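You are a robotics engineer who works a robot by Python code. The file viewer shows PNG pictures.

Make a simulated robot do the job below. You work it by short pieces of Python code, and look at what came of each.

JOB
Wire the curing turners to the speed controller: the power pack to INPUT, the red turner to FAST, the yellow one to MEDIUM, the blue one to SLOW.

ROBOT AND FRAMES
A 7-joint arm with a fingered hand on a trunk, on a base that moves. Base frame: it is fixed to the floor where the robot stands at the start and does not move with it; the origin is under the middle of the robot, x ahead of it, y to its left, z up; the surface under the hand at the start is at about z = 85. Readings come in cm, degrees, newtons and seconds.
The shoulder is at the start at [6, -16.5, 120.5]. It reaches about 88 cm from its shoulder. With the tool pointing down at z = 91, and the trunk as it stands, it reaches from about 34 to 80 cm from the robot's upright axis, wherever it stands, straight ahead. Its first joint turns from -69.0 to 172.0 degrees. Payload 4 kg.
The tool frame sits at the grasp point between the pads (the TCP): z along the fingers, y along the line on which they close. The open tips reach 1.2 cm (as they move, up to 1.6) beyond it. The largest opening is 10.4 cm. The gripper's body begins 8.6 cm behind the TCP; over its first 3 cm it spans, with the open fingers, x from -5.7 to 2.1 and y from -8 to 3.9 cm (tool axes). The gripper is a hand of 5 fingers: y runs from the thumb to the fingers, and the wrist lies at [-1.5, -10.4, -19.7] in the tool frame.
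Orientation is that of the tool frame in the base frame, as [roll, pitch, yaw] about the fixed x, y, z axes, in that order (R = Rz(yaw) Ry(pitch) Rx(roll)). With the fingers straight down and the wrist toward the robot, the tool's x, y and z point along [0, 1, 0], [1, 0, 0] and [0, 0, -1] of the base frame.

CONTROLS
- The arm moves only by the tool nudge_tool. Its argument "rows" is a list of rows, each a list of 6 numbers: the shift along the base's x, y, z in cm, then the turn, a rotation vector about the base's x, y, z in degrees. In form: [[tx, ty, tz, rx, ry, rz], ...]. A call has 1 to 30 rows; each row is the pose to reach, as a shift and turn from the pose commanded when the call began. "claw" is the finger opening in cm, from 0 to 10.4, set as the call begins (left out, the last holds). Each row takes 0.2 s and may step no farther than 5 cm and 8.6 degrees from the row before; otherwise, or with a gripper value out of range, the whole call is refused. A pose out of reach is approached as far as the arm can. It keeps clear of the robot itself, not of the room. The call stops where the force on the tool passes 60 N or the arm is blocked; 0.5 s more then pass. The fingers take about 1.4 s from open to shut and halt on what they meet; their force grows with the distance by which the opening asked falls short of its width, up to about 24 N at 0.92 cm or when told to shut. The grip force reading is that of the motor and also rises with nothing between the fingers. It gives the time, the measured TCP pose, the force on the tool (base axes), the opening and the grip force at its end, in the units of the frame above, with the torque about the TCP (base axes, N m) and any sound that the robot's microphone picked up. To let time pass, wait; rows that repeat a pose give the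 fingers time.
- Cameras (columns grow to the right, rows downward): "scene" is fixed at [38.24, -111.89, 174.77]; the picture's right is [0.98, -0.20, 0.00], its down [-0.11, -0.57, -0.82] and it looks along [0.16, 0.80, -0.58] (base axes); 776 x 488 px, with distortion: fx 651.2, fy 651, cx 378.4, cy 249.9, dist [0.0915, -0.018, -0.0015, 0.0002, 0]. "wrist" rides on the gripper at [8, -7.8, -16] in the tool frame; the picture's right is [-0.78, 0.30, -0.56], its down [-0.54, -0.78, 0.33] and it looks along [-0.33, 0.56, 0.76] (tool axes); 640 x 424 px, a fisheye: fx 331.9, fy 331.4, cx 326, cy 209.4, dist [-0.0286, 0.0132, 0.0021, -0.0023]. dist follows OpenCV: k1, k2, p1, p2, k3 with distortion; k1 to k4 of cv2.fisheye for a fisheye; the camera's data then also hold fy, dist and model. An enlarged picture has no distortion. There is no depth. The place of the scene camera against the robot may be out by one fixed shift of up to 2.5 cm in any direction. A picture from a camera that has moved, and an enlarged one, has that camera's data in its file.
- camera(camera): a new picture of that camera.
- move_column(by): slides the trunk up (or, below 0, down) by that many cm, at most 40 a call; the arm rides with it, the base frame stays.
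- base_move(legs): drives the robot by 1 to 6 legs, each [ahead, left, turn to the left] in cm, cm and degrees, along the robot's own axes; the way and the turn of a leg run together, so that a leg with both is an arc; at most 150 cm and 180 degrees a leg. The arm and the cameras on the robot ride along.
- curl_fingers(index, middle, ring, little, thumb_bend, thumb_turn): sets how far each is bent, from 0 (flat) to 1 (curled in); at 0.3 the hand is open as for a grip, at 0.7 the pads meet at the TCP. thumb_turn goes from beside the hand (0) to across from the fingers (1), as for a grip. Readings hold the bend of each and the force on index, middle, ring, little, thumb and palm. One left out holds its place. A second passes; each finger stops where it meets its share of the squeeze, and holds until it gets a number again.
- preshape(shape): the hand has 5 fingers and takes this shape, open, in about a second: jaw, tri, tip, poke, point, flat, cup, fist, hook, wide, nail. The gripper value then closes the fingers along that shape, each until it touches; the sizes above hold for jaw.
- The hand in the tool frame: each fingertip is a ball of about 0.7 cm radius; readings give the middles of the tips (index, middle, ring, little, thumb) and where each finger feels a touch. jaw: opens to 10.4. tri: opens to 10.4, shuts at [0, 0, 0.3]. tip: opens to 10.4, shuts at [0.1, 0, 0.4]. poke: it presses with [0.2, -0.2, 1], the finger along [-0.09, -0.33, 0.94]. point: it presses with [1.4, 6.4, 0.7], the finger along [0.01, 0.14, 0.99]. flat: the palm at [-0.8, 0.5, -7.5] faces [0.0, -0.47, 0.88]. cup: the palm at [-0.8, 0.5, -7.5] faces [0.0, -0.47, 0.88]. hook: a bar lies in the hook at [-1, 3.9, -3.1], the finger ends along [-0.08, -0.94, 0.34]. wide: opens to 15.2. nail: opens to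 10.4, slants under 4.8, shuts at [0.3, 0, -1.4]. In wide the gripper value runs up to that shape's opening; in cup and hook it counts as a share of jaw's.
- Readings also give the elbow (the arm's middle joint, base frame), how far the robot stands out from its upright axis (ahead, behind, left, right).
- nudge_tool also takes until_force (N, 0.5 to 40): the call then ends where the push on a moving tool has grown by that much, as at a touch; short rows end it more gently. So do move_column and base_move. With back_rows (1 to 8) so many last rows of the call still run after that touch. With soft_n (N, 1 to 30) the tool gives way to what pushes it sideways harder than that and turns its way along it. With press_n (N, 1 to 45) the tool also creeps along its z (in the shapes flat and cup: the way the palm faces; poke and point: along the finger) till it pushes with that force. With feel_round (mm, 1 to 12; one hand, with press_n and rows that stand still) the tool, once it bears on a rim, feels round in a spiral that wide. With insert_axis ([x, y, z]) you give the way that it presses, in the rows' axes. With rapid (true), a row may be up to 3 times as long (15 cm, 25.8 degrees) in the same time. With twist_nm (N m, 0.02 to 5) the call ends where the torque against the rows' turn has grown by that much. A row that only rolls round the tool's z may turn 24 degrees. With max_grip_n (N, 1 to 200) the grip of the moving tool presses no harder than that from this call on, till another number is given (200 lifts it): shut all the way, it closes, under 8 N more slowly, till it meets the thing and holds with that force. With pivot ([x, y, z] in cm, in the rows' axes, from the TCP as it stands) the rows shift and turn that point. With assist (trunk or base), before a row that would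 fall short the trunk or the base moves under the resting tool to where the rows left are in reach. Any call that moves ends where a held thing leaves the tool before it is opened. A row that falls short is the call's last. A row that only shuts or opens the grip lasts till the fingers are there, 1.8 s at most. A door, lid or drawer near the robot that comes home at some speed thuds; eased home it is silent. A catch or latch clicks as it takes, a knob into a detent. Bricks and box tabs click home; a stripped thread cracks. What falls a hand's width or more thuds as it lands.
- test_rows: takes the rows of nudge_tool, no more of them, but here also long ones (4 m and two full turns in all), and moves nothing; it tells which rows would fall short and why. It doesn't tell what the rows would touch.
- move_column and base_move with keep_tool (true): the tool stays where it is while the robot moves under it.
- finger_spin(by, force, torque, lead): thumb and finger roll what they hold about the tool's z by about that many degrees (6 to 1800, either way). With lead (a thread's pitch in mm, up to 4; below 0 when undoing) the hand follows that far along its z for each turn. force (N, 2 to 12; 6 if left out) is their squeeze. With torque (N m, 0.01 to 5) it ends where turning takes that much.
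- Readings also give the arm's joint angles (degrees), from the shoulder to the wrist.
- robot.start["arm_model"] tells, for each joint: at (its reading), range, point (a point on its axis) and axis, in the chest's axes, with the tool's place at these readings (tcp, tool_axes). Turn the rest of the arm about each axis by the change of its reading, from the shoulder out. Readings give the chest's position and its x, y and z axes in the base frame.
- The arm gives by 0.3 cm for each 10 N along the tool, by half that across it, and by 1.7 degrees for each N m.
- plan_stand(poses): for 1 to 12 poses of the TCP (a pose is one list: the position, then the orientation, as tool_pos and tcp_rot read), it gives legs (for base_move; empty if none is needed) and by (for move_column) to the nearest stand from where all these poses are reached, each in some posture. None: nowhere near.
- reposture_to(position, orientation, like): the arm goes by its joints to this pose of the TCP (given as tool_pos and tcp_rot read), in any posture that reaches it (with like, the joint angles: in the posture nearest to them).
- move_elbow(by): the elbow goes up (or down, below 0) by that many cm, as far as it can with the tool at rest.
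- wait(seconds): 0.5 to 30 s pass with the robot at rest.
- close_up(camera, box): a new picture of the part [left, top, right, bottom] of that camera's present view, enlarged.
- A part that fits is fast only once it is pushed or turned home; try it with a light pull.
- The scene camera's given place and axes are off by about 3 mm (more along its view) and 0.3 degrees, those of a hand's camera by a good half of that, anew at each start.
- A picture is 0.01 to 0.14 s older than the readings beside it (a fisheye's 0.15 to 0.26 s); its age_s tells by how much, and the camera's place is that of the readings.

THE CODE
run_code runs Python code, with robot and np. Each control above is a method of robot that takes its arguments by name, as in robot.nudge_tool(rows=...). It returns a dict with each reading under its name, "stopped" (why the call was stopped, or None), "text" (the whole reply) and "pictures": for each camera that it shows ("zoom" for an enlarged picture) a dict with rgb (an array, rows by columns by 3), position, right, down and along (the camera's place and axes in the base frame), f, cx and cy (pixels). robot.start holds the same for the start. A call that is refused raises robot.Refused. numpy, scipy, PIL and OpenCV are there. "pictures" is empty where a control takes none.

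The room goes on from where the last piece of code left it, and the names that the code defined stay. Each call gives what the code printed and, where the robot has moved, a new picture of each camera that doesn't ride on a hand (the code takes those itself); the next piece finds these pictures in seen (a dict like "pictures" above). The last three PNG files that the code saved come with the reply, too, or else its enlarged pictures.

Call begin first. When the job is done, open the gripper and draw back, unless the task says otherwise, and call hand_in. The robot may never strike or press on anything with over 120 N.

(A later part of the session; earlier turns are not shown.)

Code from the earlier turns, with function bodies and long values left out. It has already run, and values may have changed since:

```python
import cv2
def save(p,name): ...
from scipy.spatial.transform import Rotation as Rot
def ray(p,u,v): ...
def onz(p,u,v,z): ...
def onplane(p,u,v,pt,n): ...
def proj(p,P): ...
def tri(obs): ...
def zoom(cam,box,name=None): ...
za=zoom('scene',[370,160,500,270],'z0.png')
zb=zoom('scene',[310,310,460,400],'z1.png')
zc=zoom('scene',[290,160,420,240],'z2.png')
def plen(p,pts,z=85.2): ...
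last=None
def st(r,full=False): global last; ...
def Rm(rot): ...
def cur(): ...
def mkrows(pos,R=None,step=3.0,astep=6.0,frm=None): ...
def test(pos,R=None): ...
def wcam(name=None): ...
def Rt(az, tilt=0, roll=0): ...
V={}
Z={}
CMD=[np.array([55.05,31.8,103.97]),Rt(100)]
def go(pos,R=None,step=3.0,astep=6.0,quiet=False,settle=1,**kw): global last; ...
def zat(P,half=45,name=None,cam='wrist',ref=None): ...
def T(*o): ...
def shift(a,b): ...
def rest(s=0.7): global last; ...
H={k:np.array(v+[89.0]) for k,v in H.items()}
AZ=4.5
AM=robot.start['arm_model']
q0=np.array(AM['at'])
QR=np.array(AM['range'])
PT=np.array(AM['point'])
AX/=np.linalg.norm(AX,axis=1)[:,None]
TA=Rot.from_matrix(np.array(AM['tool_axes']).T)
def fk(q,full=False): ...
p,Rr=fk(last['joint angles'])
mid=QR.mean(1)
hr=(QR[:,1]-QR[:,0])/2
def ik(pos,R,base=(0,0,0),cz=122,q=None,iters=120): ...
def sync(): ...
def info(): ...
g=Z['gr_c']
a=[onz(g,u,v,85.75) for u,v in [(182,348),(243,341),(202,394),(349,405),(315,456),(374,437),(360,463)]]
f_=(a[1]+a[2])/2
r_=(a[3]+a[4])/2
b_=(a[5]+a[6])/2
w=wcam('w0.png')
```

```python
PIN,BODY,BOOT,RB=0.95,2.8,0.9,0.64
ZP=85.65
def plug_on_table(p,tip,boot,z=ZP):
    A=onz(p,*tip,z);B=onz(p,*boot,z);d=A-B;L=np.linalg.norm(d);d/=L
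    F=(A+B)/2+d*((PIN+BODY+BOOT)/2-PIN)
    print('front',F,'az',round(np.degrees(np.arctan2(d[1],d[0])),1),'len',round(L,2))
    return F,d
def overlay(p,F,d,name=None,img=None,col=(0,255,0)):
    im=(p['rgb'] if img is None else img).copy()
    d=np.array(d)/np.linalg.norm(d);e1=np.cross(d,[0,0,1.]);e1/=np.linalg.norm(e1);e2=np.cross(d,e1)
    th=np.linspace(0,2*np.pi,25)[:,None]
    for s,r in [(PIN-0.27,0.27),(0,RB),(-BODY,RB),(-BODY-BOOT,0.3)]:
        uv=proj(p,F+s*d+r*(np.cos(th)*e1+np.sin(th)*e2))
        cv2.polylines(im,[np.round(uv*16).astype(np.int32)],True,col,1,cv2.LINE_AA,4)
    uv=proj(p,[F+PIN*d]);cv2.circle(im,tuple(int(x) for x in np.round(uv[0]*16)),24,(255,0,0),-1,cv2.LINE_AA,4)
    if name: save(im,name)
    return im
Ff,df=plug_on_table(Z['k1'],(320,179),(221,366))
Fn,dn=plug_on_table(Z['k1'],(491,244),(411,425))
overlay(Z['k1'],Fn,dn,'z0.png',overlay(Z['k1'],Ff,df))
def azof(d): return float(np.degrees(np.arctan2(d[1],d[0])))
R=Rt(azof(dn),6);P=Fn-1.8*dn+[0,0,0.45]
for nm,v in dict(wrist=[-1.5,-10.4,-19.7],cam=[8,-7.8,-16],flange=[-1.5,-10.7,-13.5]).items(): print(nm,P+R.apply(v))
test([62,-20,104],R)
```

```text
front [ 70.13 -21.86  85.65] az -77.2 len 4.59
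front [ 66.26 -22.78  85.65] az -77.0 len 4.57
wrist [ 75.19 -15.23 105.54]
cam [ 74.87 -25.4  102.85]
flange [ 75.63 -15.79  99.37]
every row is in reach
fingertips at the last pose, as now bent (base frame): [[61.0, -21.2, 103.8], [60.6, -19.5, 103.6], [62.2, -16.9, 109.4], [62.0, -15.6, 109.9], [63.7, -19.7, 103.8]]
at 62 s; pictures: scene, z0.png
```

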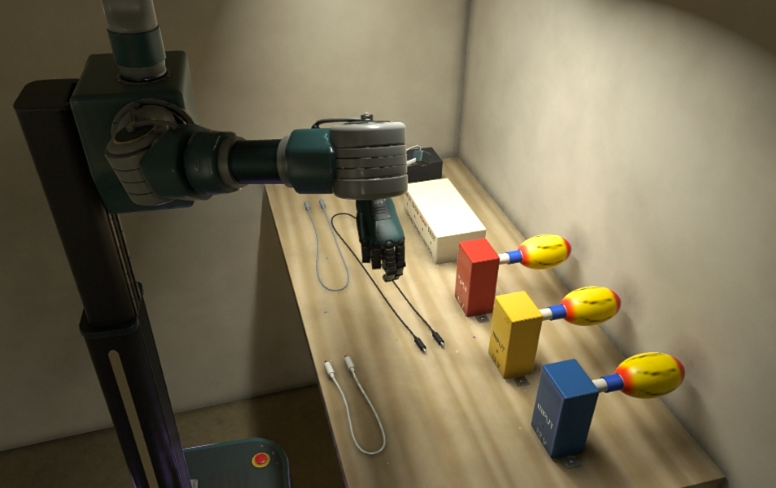

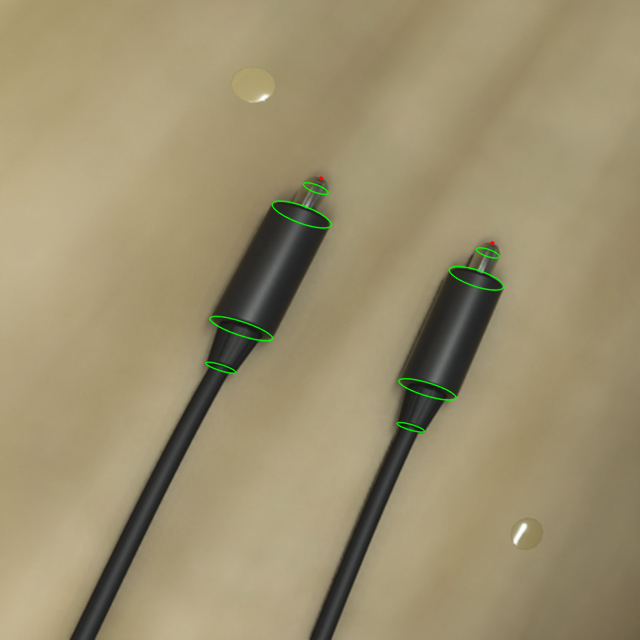

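```python
b=last['robot x, y, heading']
for cz in [112,120,130]:
    for pos,az in [([66,-21,86],103),([61,-28,86],120),([61,-28,86],135),([70,-20,86],103),([63,-12,86],130)]:
        q,e,m,el=ik(pos,Rt(az),b,cz); print(cz,pos,az,q.round(),round(e,2),round(m),el.round())
```

```text
112 [66, -21, 86] 103 [  79.   67.  -90.  126. -130.   61. -124.] 0.0 18 [ 38. -52. 109.]
112 [61, -28, 86] 120 [  74.   85.  -86.  128. -109.   45. -162.] 0.0 10 [ 28. -55. 111.]
112 [61, -28, 86] 135 [  68.   84.  -79.  122.  -92.   45. -172.] 6.1 0 [ 28. -55. 110.]
112 [70, -20, 86] 103 [  84.   61.  -94.  119. -127.   59. -125.] 0.0 25 [ 41. -50. 110.]
112 [63, -12, 86] 130 [  89.   58. -102.  127. -121.   49. -140.] 0.0 17 [ 43. -49. 111.]
120 [66, -21, 86] 103 [  64.   64.  -87.  122. -143.   55. -121.] 0.0 21 [ 38. -51. 113.]
120 [61, -28, 86] 120 [  72.   81.  -99.  123. -124.   34. -155.] 0.0 17 [ 30. -54. 118.]
120 [61, -28, 86] 135 [  85.   80. -112.  118.  -99.   30. -172.] 5.55 0 [ 31. -54. 119.]
120 [70, -20, 86] 103 [  71.   59.  -93.  114. -139.   53. -121.] 0.0 25 [ 41. -49. 114.]
120 [63, -12, 86] 130 [  76.   56. -102.  122. -135.   45. -137.] 0.0 22 [ 43. -48. 115.]
130 [66, -21, 86] 103 [  41.   58.  -75.  111. -155.   49. -123.] 0.0 9 [ 37. -49. 115.]
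130 [61, -28, 86] 120 [  54.   73.  -94.  112. -141.   25. -144.] 0.0 23 [ 32. -53. 123.]
130 [61, -28, 86] 135 [  95.   64. -144.  107. -131.    6. -153.] 0.0 3 [ 39. -51. 130.]
130 [70, -20, 86] 103 [  53.   53.  -86.  104. -151.   46. -121.] 0.0 13 [ 41. -47. 117.]
130 [63, -12, 86] 130 [  57.   52.  -95.  112. -147.   39. -138.] 0.0 17 [ 42. -47. 118.]
at 62 s; pictures: none, as the robot has not moved
```

```python
st(robot.move_column(by=-10,keep_tool=True)); sync()
R=Rt(103)
P=Fn-1.4*dn
test([P[0],P[1],104],R)
go([P[0]-1,P[1],104],R,claw=2.6); info()
go([P[0],P[1],90.5],R); rest(); info()
w=wcam('w0.png')
Z['k2']=zat(P+[1,0,0.5],55,'z0.png',ref=w)
overlay(Z['k2'],Fn,dn,'z0.png',overlay(Z['k2'],Ff,df))
Z['s']=zat(P+[0,0,2],65,'z1.png',cam='scene')
```

```text
t 64.1 pos [59.89, -19.95, 104.07] rot [-180.0, 0.1, 4.5] F [0.2, 0.4, -0.3] T [-0.01, 0.0, -0.02] open 1.34 gf 0.1 ff [0.1, 0.0, 0.0, 0.0, 0.0, 0.1] stop None
every row is in reach
fingertips at the last pose, as now bent (base frame): [[67.1, -20.3, 103.6], [67.5, -22.0, 103.6], [65.8, -24.1, 109.6], [66.0, -25.3, 110.2], [64.5, -21.8, 103.7]]
t 68.6 pos [64.99, -21.39, 104.1] rot [179.7, 0.0, 103.1] F [-0.2, -0.2, 0.2] T [-0.04, 0.01, -0.04] open 2.39 gf 0.0 ff [0.1, 0.0, 0.1, 0.0, 0.0, 0.0] stop None
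{'joint angles': [120.2, 65.4, -116.4, 130.2, -111.1, 60.5, -121.9], 'elbow': [37.57, -51.73, 127.25], 'robot x, y, heading': [17.62, -4.78, -0.2], 'chest position': [18.05, -5.47, 119.84]}
t 70.6 pos [66.08, -21.33, 90.9] rot [179.8, -0.1, 103.1] F [-0.3, 0.7, 0.7] T [-0.02, -0.02, -0.01] open 2.39 gf 0.1 ff [0.1, 0.1, 0.0, 0.0, 0.0, 0.0] stop None
{'joint angles': [103.2, 61.4, -124.0, 125.8, -136.3, 49.5, -108.7], 'elbow': [41.24, -50.72, 122.87], 'robot x, y, heading': [17.62, -4.78, -0.2], 'chest position': [18.15, -5.47, 119.79]}
at 71 s; pictures: scene, w0.png, z0.png, z1.png
```

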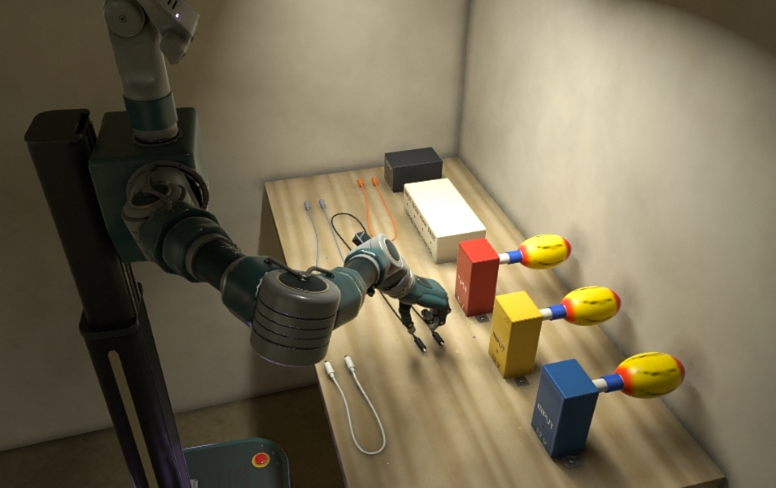

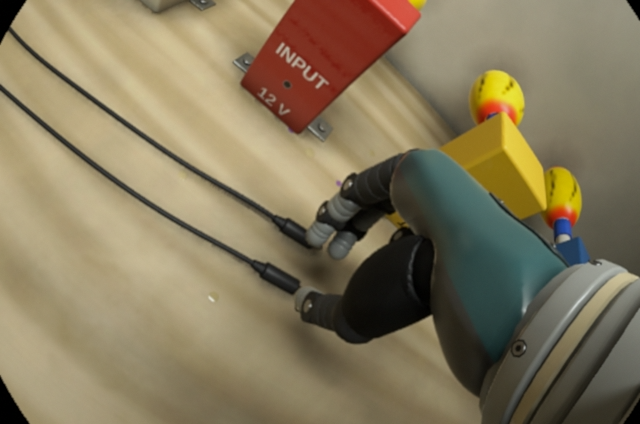

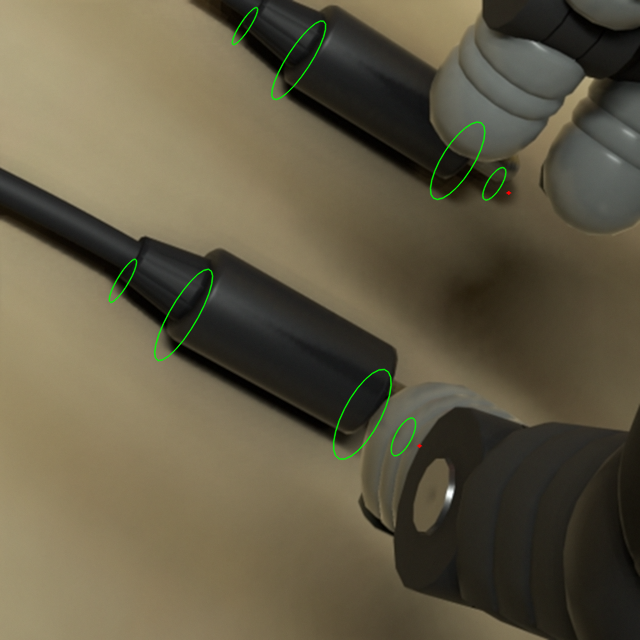

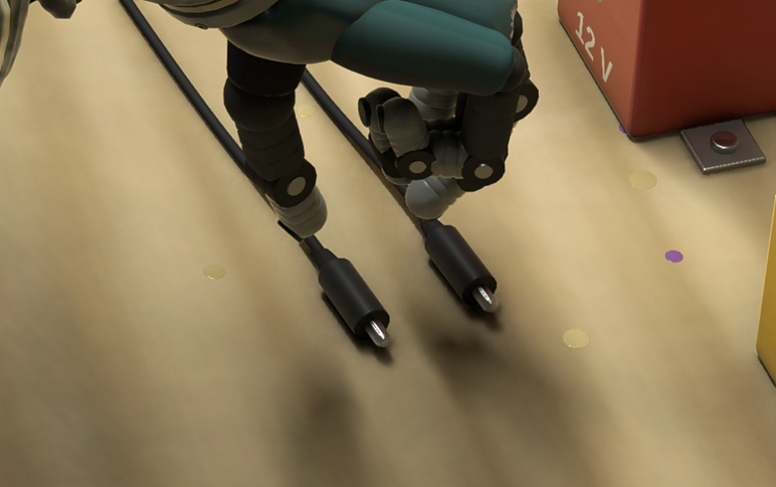

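```python
def tips(r=None):
    r=r or last; return np.array(r['tool_pos'])+Rm(r['tcp_rot']).apply(np.array(r['fingertips']))
def ball(p,im,C,rad=0.7,col=(255,255,0)):
    d=C-p['position'];d/=np.linalg.norm(d);e1=np.cross(d,[0,0,1.]);e1/=np.linalg.norm(e1);e2=np.cross(d,e1)
    th=np.linspace(0,2*np.pi,37)[:,None]
    uv=proj(p,C+rad*(np.cos(th)*e1+np.sin(th)*e2))
    cv2.polylines(im,[np.round(uv*16).astype(np.int32)],True,col,1,cv2.LINE_AA,4)
z=zat(np.array(last['tool_pos']),55)
im=np.clip(z['rgb'].astype(float)*1.4,0,255).astype(np.uint8)
for i in [0,1,4]: ball(z,im,tips()[i])
save(im,'z0.png')
im=Z['s']['rgb'].copy()
for i in [0,1,4]: ball(Z['s'],im,tips()[i])
im=overlay(Z['s'],Fn,dn,img=im)
save(im,'z1.png')
print(last['fingertips'])
A=onz(Z['k2'],367,388,ZP);B=onz(Z['k2'],137,258,ZP);print(A,B,azof(A-B),np.linalg.norm(A-B))
```

```text
[[0.89, 1.99, 0.35], [-0.9, 2.01, 0.38], [-2.48, -0.71, -5.64], [-3.69, -0.73, -6.18], [-0.02, -2.0, 0.27]]
[ 66.57 -22.64  85.65] [ 65.77 -19.14  85.65] -77.12695362106092 3.5976237899299126
at 71 s; pictures: z0.png, z1.png
```

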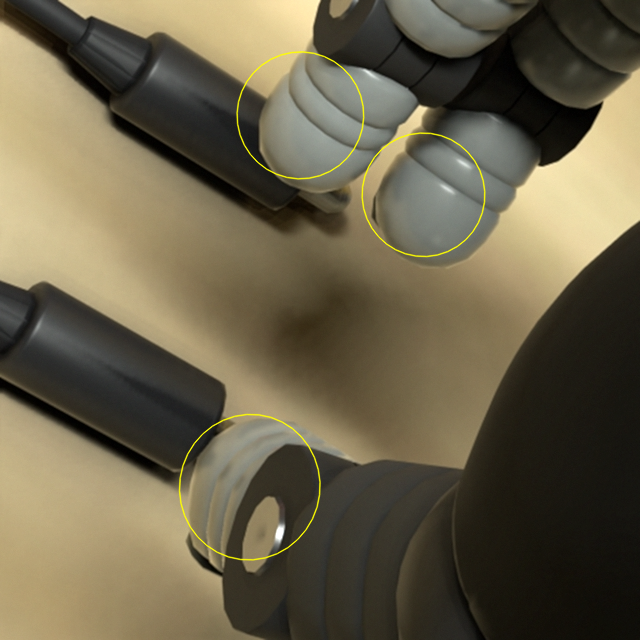

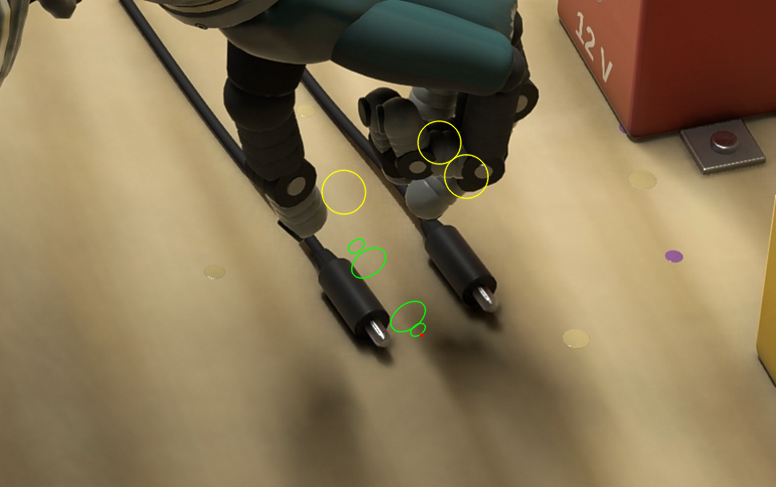

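```python
from scipy.optimize import least_squares
Z['tipcal']=z; TIPCAL=tips()
Z['sa']=za;Z['sb']=zb;Z['sc']=zc
LM={'pack':[('pack_c',325.5,339),('pack_d',387,362),('sc',587,82)],
'INPUT':[('c3',182.5,222),('c4',188,209),('sa',265.5,194)],
'SLOW':[('c3',336,320),('sa',298.5,248)],'MEDIUM':[('c3',465.5,403),('sa',333.5,305)],'FAST':[('c3',577.5,474.5),('sa',371,367)],
'red':[('r1',323.5,323),('r2',364.5,301),('prof',521.5,462)],'yellow':[('y1b',345,340),('y2b',373.5,322)],
's1':[('c3',130,401),('c4',86,378),('sc',571,386)],'s2':[('or_c',245,524),('or_d',296,550),('sc',345,179)],
's3':[('r1',411,528),('r2',527,550),('s',641,180)],'s4':[('k1',253,85),('s',576,339),('sb',763,223)],'s5':[('k1',526,534),('s',214,272),('sb',448,165)],
'kb':[('k1',411,425),('k2',137,258),('s',323,256)],'ktip':[('k1',491,244),('s',384,344)],
's6':[('y1b',104,117),('y2b',189,152)]}
SC={'sa','sb','sc','s','prof'}
def corr(p,x):
    B=np.array([p['right'],p['down'],p['along']]); q=dict(p)
    q['position']=np.array(p['position'])+x[:3]@B
    B2=Rot.from_rotvec(np.radians(x[3:6])).as_matrix().T@B
    q['right'],q['down'],q['along']=B2
    return q
names=list(LM)
X0=np.array([tri([(Z[k],u,v) for k,u,v in LM[n] if k not in SC]*(1))[0] if sum(k not in SC for k,_,_ in LM[n])>1 else onz(Z[LM[n][0][0]],*LM[n][0][1:],89 if n.isupper() else 85.2) for n in names])
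def res(x):
    out=[];X=x[12:].reshape(-1,3)
    def add(k,u,v,P,s):
        o,d=ray(corr(Z[k],x[6:12] if k in SC else x[:6]),u,v); out.extend(np.cross(d,P-o)/s)
    for n,P in zip(names,X):
        for k,u,v in LM[n]: add(k,u,v,P,0.08)
        if n[0]=='s': out.append((P[2]-85.02)/0.05)
        if n[0]=='k': out.append((P[2]-85.66)/0.05)
    add('tipcal',322,130,TIPCAL[0],0.04);add('tipcal',438,204,TIPCAL[1],0.04);add('s',427,197,TIPCAL[1],0.08)
    out.extend(x[:3]/0.17);out.extend(x[3:6]/0.17);out.extend(x[6:9]/2);out.extend(x[9:12]/0.3)
    return np.array(out)
sol=least_squares(res,np.r_[np.zeros(12),X0.ravel()],loss='soft_l1')
CW,CS=sol.x[:6],sol.x[6:12];print(CW,CS,np.sqrt(np.mean(sol.fun**2)),np.abs(sol.fun).max())
for n,P in zip(names,sol.x[12:].reshape(-1,3)): print(n,P)
```

```text
[-0.14 -0.18 -0.1  -0.2  -0.1   0.08] [ 1.18 -0.15  0.2   0.14  0.04 -0.16] 0.5633314318426335 2.376507923344917
pack [73.38 42.56 89.09]
INPUT [74.68 25.81 88.96]
SLOW [75.11 19.81 88.96]
MEDIUM [75.58 13.87 88.94]
FAST [76.08  7.88 88.89]
red [ 77.44 -11.01  88.97]
yellow [ 78.89 -28.9   88.88]
s1 [68.67 23.83 85.  ]
s2 [62.11 42.84 85.03]
s3 [ 77.62 -16.57  85.01]
s4 [ 73.08 -23.84  85.04]
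s5 [ 62.09 -18.44  85.04]
kb [ 65.69 -19.    85.66]
ktip [ 66.66 -23.52  85.67]
s6 [ 84.04 -21.38  85.01]
at 71 s; pictures: none, as the robot has not moved
```

```python
for n,P in zip(names,sol.x[12:].reshape(-1,3)):
    if n in H: H[n]=np.array([P[0],P[1],88.97])
H['blue']=np.array([80.28,-46.85,88.97])
S0=corr(robot.start['pictures']['scene'],CS)
def zoom(cam,box,name=None):
    p=robot.close_up(camera=cam,box=[int(b) for b in box])['pictures']['zoom']
    p=corr(p,CW if cam=='wrist' else CS)
    if name: save(p,name)
    return p
def wcam(name=None):
    p=corr(robot.camera(camera='wrist')['pictures']['wrist'],CW)
    if name: save(p,name)
    return p
def dvec(az): return np.array([np.cos(np.radians(az)),np.sin(np.radians(az)),0])
k2=corr(Z['k2'],CW)
A=onz(k2,367,388,ZP);B=onz(k2,137,258,ZP);print(A,B)
dn=dvec(-77.1);Fn=(A+B)/2+dn*1.82;print(Fn)
def servo(pos,R=None,tol=0.06,n=3,**kw):
    # move so that the measured pose equals pos
    R=R if R is not None else CMD[1]
    go(pos,R,quiet=True,**kw); rest(0.5)
    for i in range(n):
        e=np.array(pos)-last['tool_pos']
        if np.linalg.norm(e)<tol: break
        go(CMD[0]+e,R,quiet=True); rest(0.5)
    st(last)
def down_touch(maxd=2.5,f=2.0,step=0.15):
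    n=min(30,int(maxd/step))
    r=robot.nudge_tool(rows=[[0,0,-step*(i+1),0,0,0] for i in range(n)],until_force=f); st(r); print(r['stopped'])
    CMD[0],CMD[1]=cur(); return r
P=Fn-1.4*dn
servo([P[0],P[1],87.6],Rt(103))
r=down_touch(); print(r['text'])
Z['s']=zat(P+[0,0,2],65,'z1.png',cam='scene')
z=zat(np.array(last['tool_pos']),55,'z0.png')
```

```text
[ 66.48 -22.43  85.65] [ 65.69 -18.91  85.65]
[ 66.49 -22.44  85.65]
t 75.7 pos [66.27, -20.94, 87.62] rot [179.9, -0.1, 103.2] F [-0.7, -0.8, -0.2] T [-0.02, -0.01, 0.0] open 2.39 gf 0.0 ff [0.0, 0.0, 0.0, 0.0, 0.1, 0.0] stop None
t 78.2 pos [66.08, -21.15, 86.31] rot [179.9, -0.1, 103.2] F [-0.4, -0.4, 0.3] T [0.0, -0.01, 0.03] open 2.5 gf 0.0 ff [0.0, 0.2, 0.0, 0.1, 0.0, 0.0] stop stopped in row 10: the force on the tool changed by as much as was asked; the commanded pose now lies on the row's line, as far along as the tool got
stopped in row 10: the force on the tool changed by as much as was asked; the commanded pose now lies on the row's line, as far along as the tool got
time: 78.2
tool_pos: [66.08, -21.15, 86.31]
tcp_rot: [179.9, -0.1, 103.2]
force: [-0.4, -0.4, 0.3]
ft_torque: [0.0, -0.01, 0.03]
opening: 2.5
gripper_force: 0.0
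shape: tri
bend: [0.6, 0.6, 0.95, 0.96, 0.6, 1.0]
finger forces: [0.0, 0.2, 0.0, 0.1, 0.0, 0.0]
fingertips: [[0.89, 1.99, 0.35], [-0.9, 2.01, 0.38], [-2.48, -0.71, -5.64], [-3.69, -0.73, -6.18], [-0.04, -2.06, 0.33]]
joint angles: [95.2, 59.1, -123.6, 122.8, -145.2, 47.7, -103.3]
elbow: [42.69, -50.06, 120.28]
joints allow a turn about the tool's z of: [320.0, -30.0]
trunk travel left (down, up): [-69.4, 21.6]
robot x, y, heading: [17.62, -4.78, -0.2]
stands out: [54.3, 24.0, 24.0, 52.8]
chest position: [18.16, -5.47, 119.79]
chest axes: [[1.0, -0.0035, -0.0021], [0.0035, 1.0, 0.003], [0.0021, -0.003, 1.0]]
stopped in row 10: the force on the tool changed by as much as was asked; the commanded pose now lies on the row's line, as far along as the tool got
at 78 s; pictures: scene, z1.png, z0.png
```

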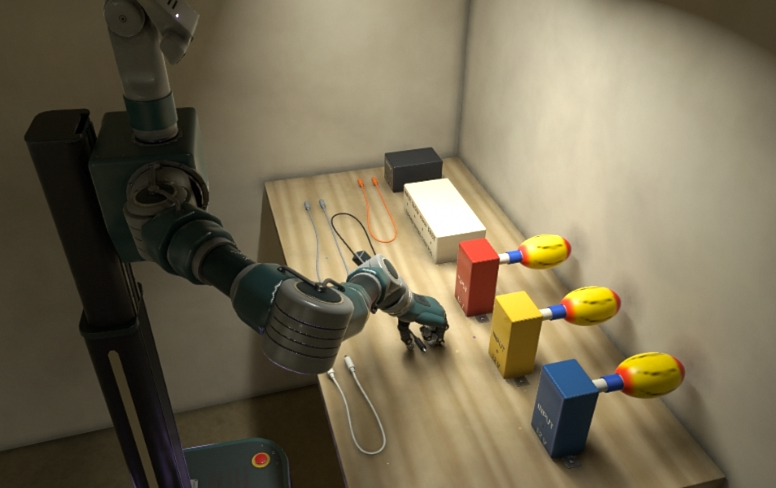

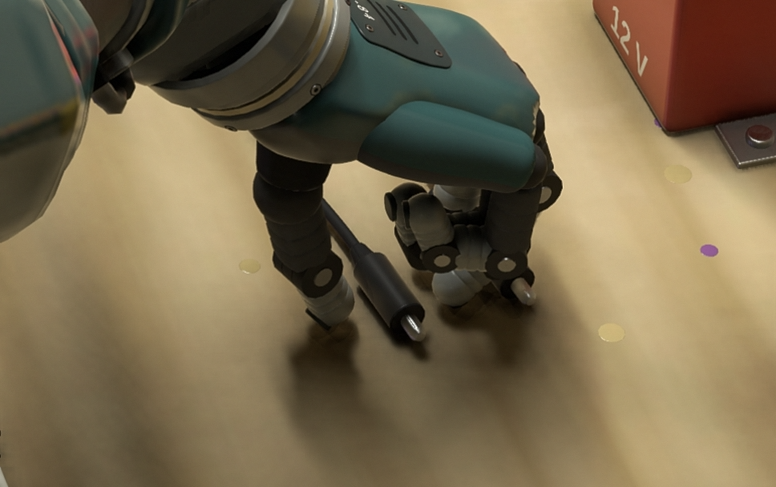

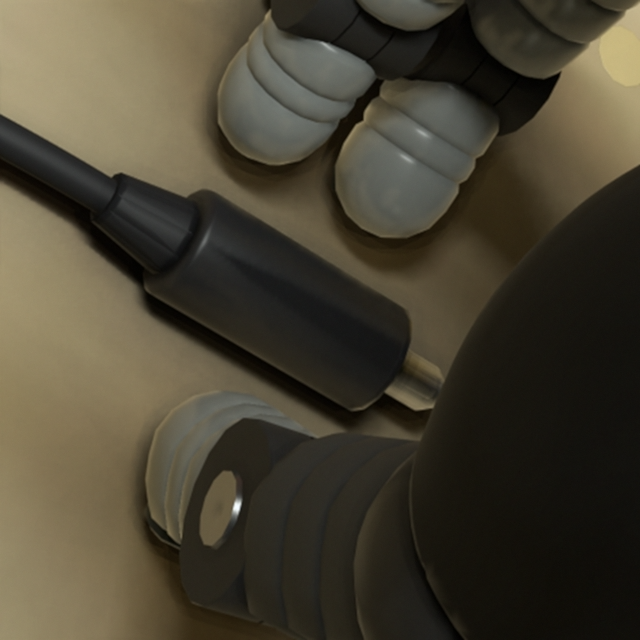

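```python
r=st(robot.nudge_tool(rows=[[0]*6]*4,press_n=2))
r=st(robot.nudge_tool(rows=[[0]*6]*6,claw=0,max_grip_n=12,press_n=2),True)
rest(0.5); CMD[0],CMD[1]=cur()
z=zat(np.array(last['tool_pos']),55,'z0.png')
go(CMD[0]+[0,0,3],step=0.6); rest(); st(last,True)
z=zat(np.array(last['tool_pos']),55,'z1.png')
Z['s']=zat(np.array(last['tool_pos']),65,'z2.png',cam='scene')
```

```text
t 79.2 pos [66.02, -21.12, 86.21] rot [179.8, -0.1, 103.2] F [-2.0, -0.3, 4.1] T [0.01, -0.08, 0.01] open 2.51 gf 0.1 ff [0.1, 2.3, 0.0, 0.0, 1.3, 0.0] stop None
t 81.4 pos [66.04, -21.11, 86.24] rot [179.9, -0.1, 103.2] F [0.2, 0.0, 2.1] T [0.01, 0.0, 0.03] open 0.59 gf 12.0 ff [6.9, 5.5, 0.1, 0.1, 11.7, 0.1] stop None
time: 81.4
tool_pos: [66.04, -21.11, 86.24]
tcp_rot: [179.9, -0.1, 103.2]
force: [0.2, 0.0, 2.1]
mean force: [-0.21, 0.13, 1.85]
ft_torque: [0.01, 0.0, 0.03]
opening: 0.59
gripper_force: 12.0
shape: tri
bend: [0.67, 0.68, 1.0, 1.0, 0.67, 1.0]
finger forces: [6.9, 5.5, 0.1, 0.1, 11.7, 0.1]
fingertips: [[0.81, 0.88, 0.31], [-0.91, 0.92, 0.42], [-2.53, -0.64, -6.44], [-3.69, -0.59, -6.88], [-0.02, -1.28, 0.29]]
touch: [[0.93, 0.54, 0.56], [-0.97, 0.52, 0.52], -, -, [-0.09, -0.72, 0.52]]
joint angles: [95.0, 59.1, -123.5, 122.7, -145.3, 47.6, -103.4]
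elbow: [42.5, -49.96, 120.38]
joints allow a turn about the tool's z of: [320.0, -30.0]
trunk travel left (down, up): [-69.4, 21.6]
robot x, y, heading: [17.63, -4.78, -0.2]
stands out: [53.6, 24.0, 24.0, 52.8]
chest position: [18.15, -5.47, 119.79]
chest axes: [[1.0, -0.0035, -0.0021], [0.0035, 1.0, 0.003], [0.0021, -0.003, 1.0]]
t 83.4 pos [66.14, -21.13, 89.25] rot [179.9, -0.1, 103.2] F [-1.1, -0.1, 0.6] T [0.05, 0.0, -0.01] open 0.58 gf 11.4 ff [5.9, 5.3, 0.0, 0.1, 11.0, 0.1] stop None
t 84.1 pos [66.16, -21.16, 89.23] rot [179.9, -0.1, 103.2] F [0.1, -0.1, 0.3] T [0.0, -0.04, 0.02] open 0.58 gf 11.7 ff [5.8, 5.3, 0.0, 0.0, 11.0, 0.0] stop None
time: 84.1
tool_pos: [66.16, -21.16, 89.23]
tcp_rot: [179.9, -0.1, 103.2]
force: [0.1, -0.1, 0.3]
mean force: [-0.12, 0.3, -0.21]
ft_torque: [0.0, -0.04, 0.02]
opening: 0.58
gripper_force: 11.7
shape: tri
bend: [0.67, 0.68, 1.0, 1.0, 0.67, 1.0]
finger forces: [5.8, 5.3, 0.0, 0.0, 11.0, 0.0]
fingertips: [[0.92, 0.95, 0.42], [-0.91, 0.92, 0.42], [-2.47, -0.51, -6.46], [-3.68, -0.56, -7.01], [-0.02, -1.28, 0.29]]
touch: [[0.96, 0.47, 0.56], [-0.88, 0.45, 0.56], -, -, [0.02, -0.8, 0.5]]
joint angles: [99.2, 60.5, -122.7, 124.7, -139.6, 49.3, -106.9]
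elbow: [41.84, -50.35, 121.62]
trunk travel left (down, up): [-69.4, 21.6]
robot x, y, heading: [17.62, -4.78, -0.2]
stands out: [53.6, 24.0, 24.0, 53.1]
chest position: [18.16, -5.47, 119.79]
chest axes: [[1.0, -0.0035, -0.0021], [0.0035, 1.0, 0.003], [0.0021, -0.003, 1.0]]
at 84 s; pictures: scene, z0.png, z1.png, z2.png
```

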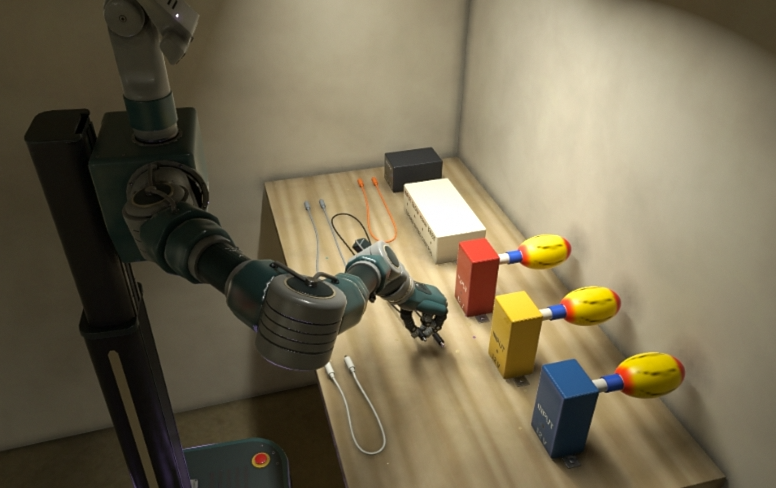

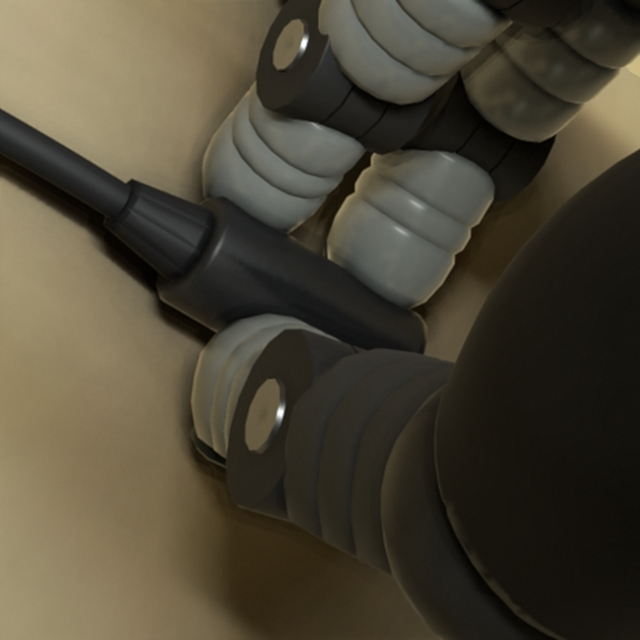

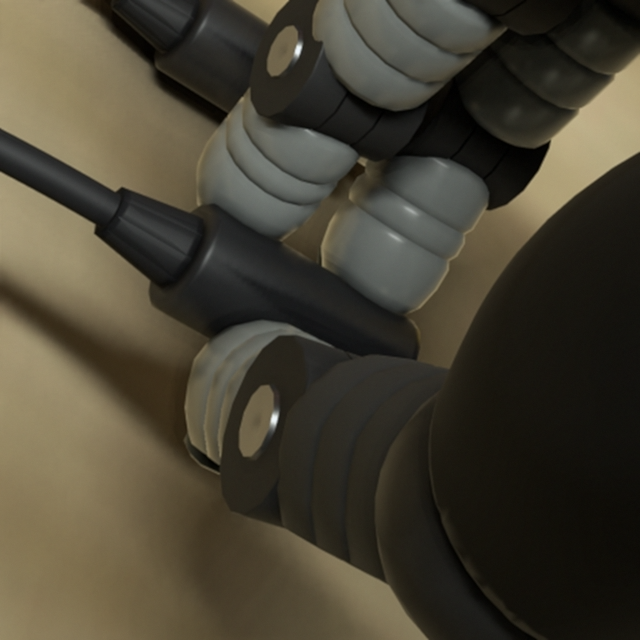

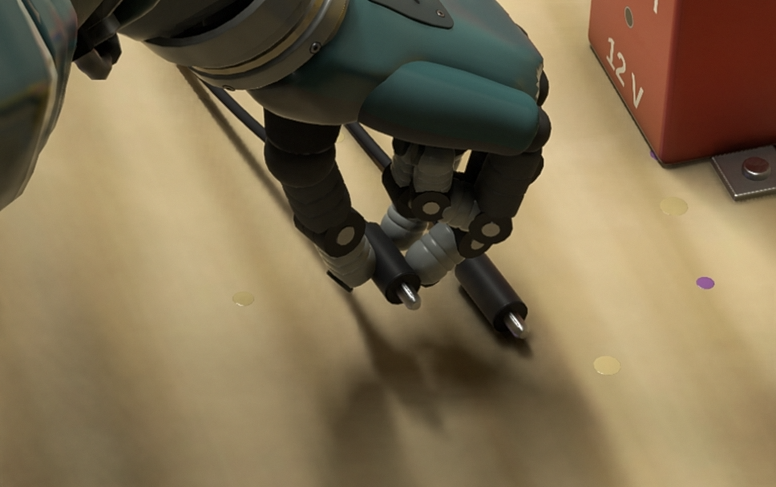

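```python
test([60,-31,89.2],Rt(115))
go([60,-31,89.0],Rt(115),step=1.5); info()
go([60,-31,87.0],step=1)
r=down_touch(1.2,1.5,0.1)
go(CMD[0],claw=2.4,settle=4)
go(CMD[0]+[0,0,8],step=1.5); rest()
w=wcam('w0.png')
Z['k3']=zat([60,-31,85.7],50,'z0.png',ref=w)
```

```text
every row is in reach
fingertips at the last pose, as now bent (base frame): [[60.4, -29.8, 88.7], [61.1, -31.4, 88.7], [60.5, -33.4, 95.6], [60.9, -34.6, 96.1], [58.8, -31.5, 88.8]]
t 86.3 pos [60.14, -31.0, 88.94] rot [-180.0, -0.2, 114.7] F [-1.3, -1.0, -1.3] T [0.0, 0.01, 0.02] open 0.59 gf 12.0 ff [6.0, 5.2, 0.0, 0.0, 11.4, 0.0] stop None
{'joint angles': [99.5, 86.0, -122.9, 126.9, -122.4, 36.9, -150.5], 'elbow': [27.9, -55.3, 119.64], 'robot x, y, heading': [17.62, -4.78, -0.2], 'chest position': [18.11, -5.5, 120.06]}
t 87.1 pos [60.12, -30.97, 86.94] rot [-180.0, -0.3, 114.7] F [0.7, 0.2, -0.2] T [0.0, 0.06, 0.01] open 0.59 gf 11.6 ff [6.0, 5.2, 0.0, 0.0, 11.4, 0.0] stop None
t 89.4 pos [60.15, -31.06, 86.22] rot [-180.0, -0.2, 114.7] F [0.8, 0.9, 0.6] T [0.0, -0.01, -0.01] open 0.59 gf 12.3 ff [6.3, 5.3, 0.0, 0.0, 12.1, 0.0] stop stopped in row 9: the force on the tool changed by as much as was asked; the commanded pose now lies on the row's line, as far along as the tool got
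stopped in row 9: the force on the tool changed by as much as was asked; the commanded pose now lies on the row's line, as far along as the tool got
t 91.3 pos [60.14, -31.05, 86.41] rot [-180.0, -0.2, 114.7] F [-0.6, 0.0, 1.1] T [-0.03, 0.02, 0.0] open 2.41 gf 0.0 ff [0.0, 0.0, 0.0, 0.0, 0.1, 0.0] stop None
t 93.1 pos [60.03, -31.24, 94.23] rot [-180.0, -0.2, 114.7] F [-0.2, 0.7, -0.4] T [-0.03, 0.0, 0.01] open 2.42 gf 0.1 ff [0.0, 0.1, 0.0, 0.0, 0.0, 0.0] stop None
at 94 s; pictures: scene, w0.png, z0.png
```

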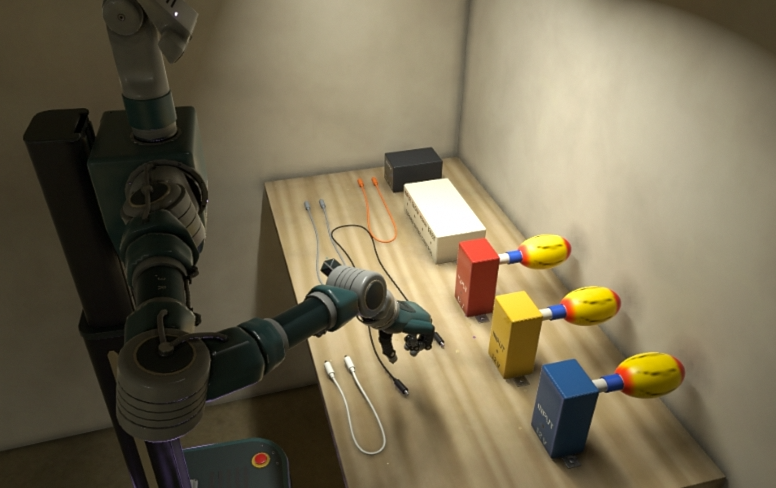

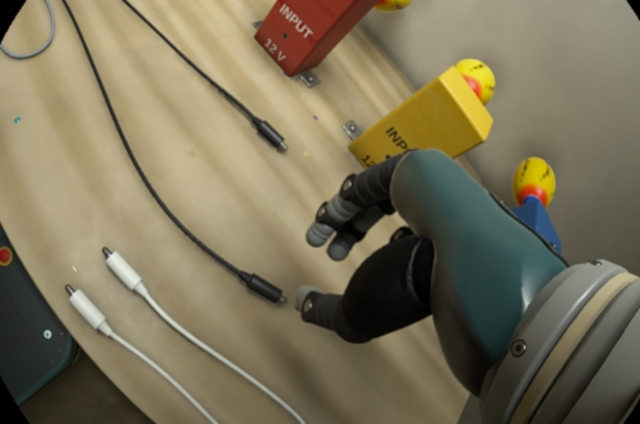

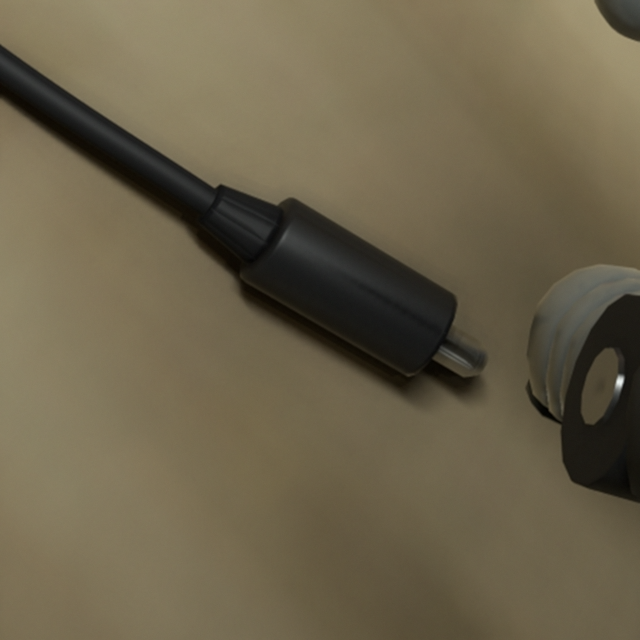

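```python
F,d=plug_on_table(Z['k3'],(486,364),(211,205))
def spin(pos,az0,az1,tilt=0,roll=0,quiet=True):
    n=int(np.ceil(abs(az1-az0)/80));p0=CMD[0].copy()
    for i in range(1,n+1):
        r=go(p0+(np.array(pos)-p0)*i/n,Rt(az0+(az1-az0)*i/n,tilt*i/n,roll*i/n),astep=7,quiet=quiet)
        if np.linalg.norm(np.array(r['tool_pos'])-(p0+(np.array(pos)-p0)*i/n))>0.8: print('SHORT'); return False
    return True
go([60,-29,99],Rt(110))
P=F-1.7*d
ok=spin([P[0],P[1],99],110,azof(d),6); st(last); info()
if ok:
    go([P[0],P[1],91]); rest(); info()
    Z['k4']=zat(P,50,'z0.png'); overlay(Z['k4'],F,d,'z0.png')
```

```text
front [ 60.73 -32.28  85.65] az -67.3 len 4.63
t 94.6 pos [59.75, -29.09, 98.91] rot [-179.9, 0.2, 109.8] F [-0.4, 0.6, 0.6] T [-0.02, -0.02, -0.02] open 2.42 gf 0.1 ff [0.1, 0.0, 0.0, 0.0, 0.0, 0.0] stop None
t 101.5 pos [60.02, -30.69, 99.09] rot [179.8, -5.6, -67.3] F [-0.1, 1.1, -0.9] T [0.02, 0.02, -0.02] open 2.42 gf 0.1 ff [0.0, 0.0, 0.0, 0.0, 0.0, 0.0] stop None
{'joint angles': [112.6, 46.4, -122.9, 102.7, -65.6, 106.9, 28.8], 'elbow': [47.02, -45.31, 128.44], 'robot x, y, heading': [17.62, -4.78, -0.2], 'chest position': [18.28, -5.51, 119.98]}
t 102.6 pos [59.94, -30.95, 90.97] rot [179.8, -5.6, -67.1] F [-0.1, 0.2, -0.1] T [0.02, 0.04, 0.02] open 2.42 gf 0.1 ff [0.1, 0.1, 0.0, 0.0, 0.0, 0.0] stop None
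{'joint angles': [104.2, 44.6, -126.1, 100.9, -71.5, 98.1, 28.3], 'elbow': [48.54, -44.3, 125.19], 'robot x, y, heading': [17.62, -4.78, -0.2], 'chest position': [18.28, -5.49, 120.01]}
at 103 s; pictures: scene, z0.png
```

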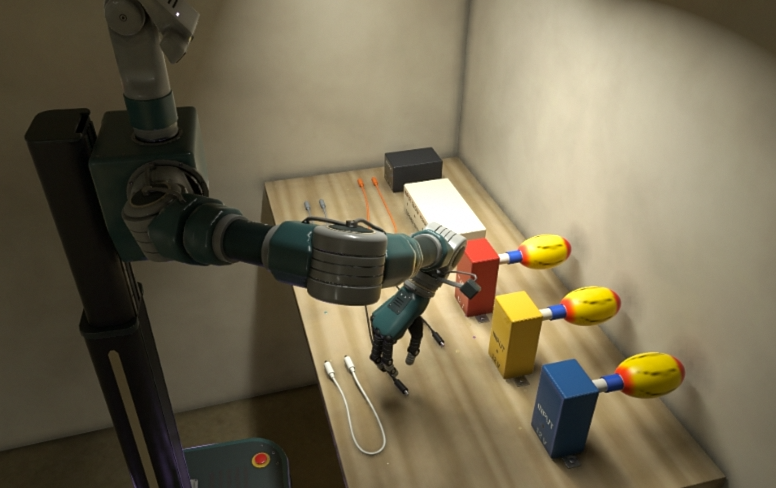

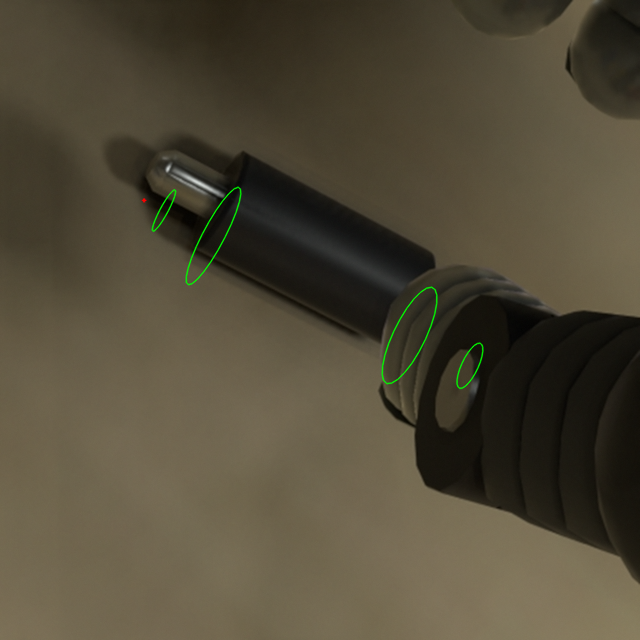

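```python
print(T(('k3',486,364),('k4',149,166)))
print(T(('k3',435,335),('k4',219,202)))
ZP=85.75
A=onz(Z['k4'],219,202,ZP);A2=onz(Z['k4'],149,166,ZP);print(A,A2,azof(A2-A))
F=A
P=F-1.7*d
servo([P[0],P[1],87.3],Rt(azof(d),6))
r=down_touch(1.6,2,0.1)
rest(0.5)
z=zat(np.array(last['tool_pos']),55,'z0.png')
im=overlay(z,F,d)
for i in [0,1,4]: ball(z,im,tips()[i])
save(im,'z0.png')
Rn=Rm(last['tcp_rot']);print(Rn.inv().apply(F-last['tool_pos']))
```

```text
(array([ 60.93, -33.26,  85.9 ]), [0.176, 0.176])
(array([ 60.57, -32.41,  85.94]), [0.147, 0.147])
[ 60.44 -32.53  85.75] [ 60.81 -33.43  85.75] -67.4085014461728
t 108.0 pos [59.74, -31.05, 87.38] rot [179.8, -5.6, -67.1] F [-0.2, 0.1, 0.3] T [0.05, 0.02, 0.0] open 2.42 gf 0.0 ff [0.0, 0.0, 0.0, 0.0, 0.0, 0.0] stop None
t 111.2 pos [59.95, -31.08, 86.33] rot [179.8, -5.6, -67.1] F [-0.6, 0.3, 0.9] T [0.02, 0.03, -0.02] open 2.39 gf 0.1 ff [0.0, 0.5, 0.0, 0.1, 0.0, 0.0] stop stopped in row 14: the force on the tool changed by as much as was asked; the commanded pose now lies on the row's line, as far along as the tool got
stopped in row 14: the force on the tool changed by as much as was asked; the commanded pose now lies on the row's line, as far along as the tool got
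[1.47 0.1  0.73]
at 112 s; pictures: scene, z0.png
```

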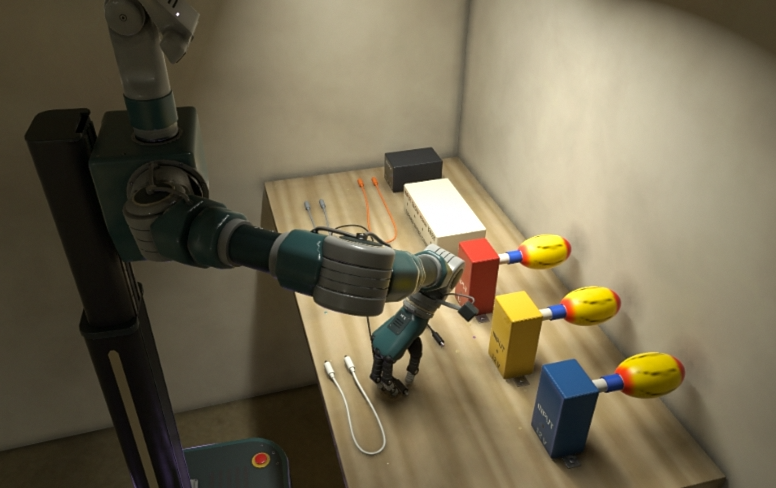

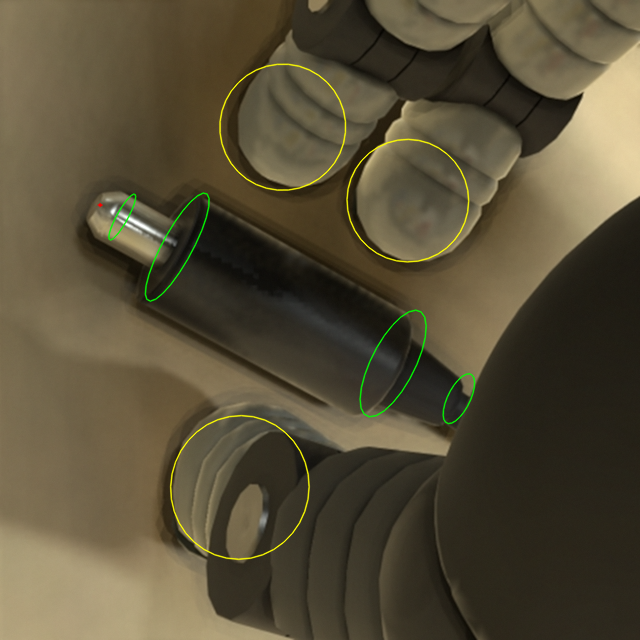

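```python
go(CMD[0]-0.25*d+[0,0,0.1],quiet=True); rest(0.5); print(Rm(last['tcp_rot']).inv().apply(F-last['tool_pos']))
def pinch(g=14,press=2.5):
    st(robot.nudge_tool(rows=[[0]*6]*5,press_n=press))
    r=st(robot.nudge_tool(rows=[[0]*6]*6,claw=0,max_grip_n=g,press_n=press))
    print(r['fingertips'],r.get('touch'))
    rest(0.5); CMD[0],CMD[1]=cur()
pinch()
go(CMD[0]+[0,0,3.5],step=0.6); rest(); st(last); print(last['fingertips'],last.get('touch'))
Z['h1']=zat(np.array(last['tool_pos']),55,'z0.png')
Z['h1s']=zat(np.array(last['tool_pos']),65,'z1.png',cam='scene')
```

```text
[1.92 0.03 0.68]
t 113.9 pos [59.71, -30.66, 86.19] rot [179.8, -5.6, -67.1] F [-1.2, -0.9, 2.5] T [-0.03, 0.03, 0.05] open 2.38 gf 0.0 ff [0.0, 2.0, 0.1, 0.0, 0.0, 0.1] stop None
t 116.5 pos [59.71, -30.68, 86.18] rot [179.8, -5.6, -67.1] F [0.6, -1.2, 2.6] T [0.03, 0.03, 0.0] open 0.72 gf 13.5 ff [6.2, 7.0, 0.0, 0.1, 13.1, 0.1] stop None
[[0.87, 0.91, 0.31], [-0.98, 1.0, 0.4], [-2.47, -0.46, -6.56], [-3.67, -0.62, -7.02], [0.01, -1.24, 0.23]] [[0.89, 0.57, 0.48], [-0.78, 0.63, 0.6], None, None, [-0.03, -0.7, 0.33]]
t 118.6 pos [59.56, -30.64, 89.73] rot [179.9, -5.6, -67.1] F [0.5, -0.1, -0.3] T [0.0, -0.02, 0.02] open 0.63 gf 9.4 ff [4.0, 4.4, 0.0, 0.1, 8.3, 0.1] stop None
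t 119.3 pos [59.58, -30.64, 89.69] rot [179.8, -5.6, -67.1] F [-0.8, -0.3, -1.1] T [-0.02, -0.01, -0.04] open 0.63 gf 9.5 ff [4.0, 4.3, 0.1, 0.0, 8.3, 0.0] stop None
[[0.85, 1.01, 0.32], [-0.98, 1.0, 0.4], [-2.53, -0.44, -6.59], [-3.76, -0.44, -7.1], [0.01, -1.24, 0.23]] [[0.77, 0.48, 0.58], [-0.69, 0.63, 0.5], None, None, [0.08, -0.67, 0.5]]
at 119 s; pictures: scene, z0.png, z1.png
```

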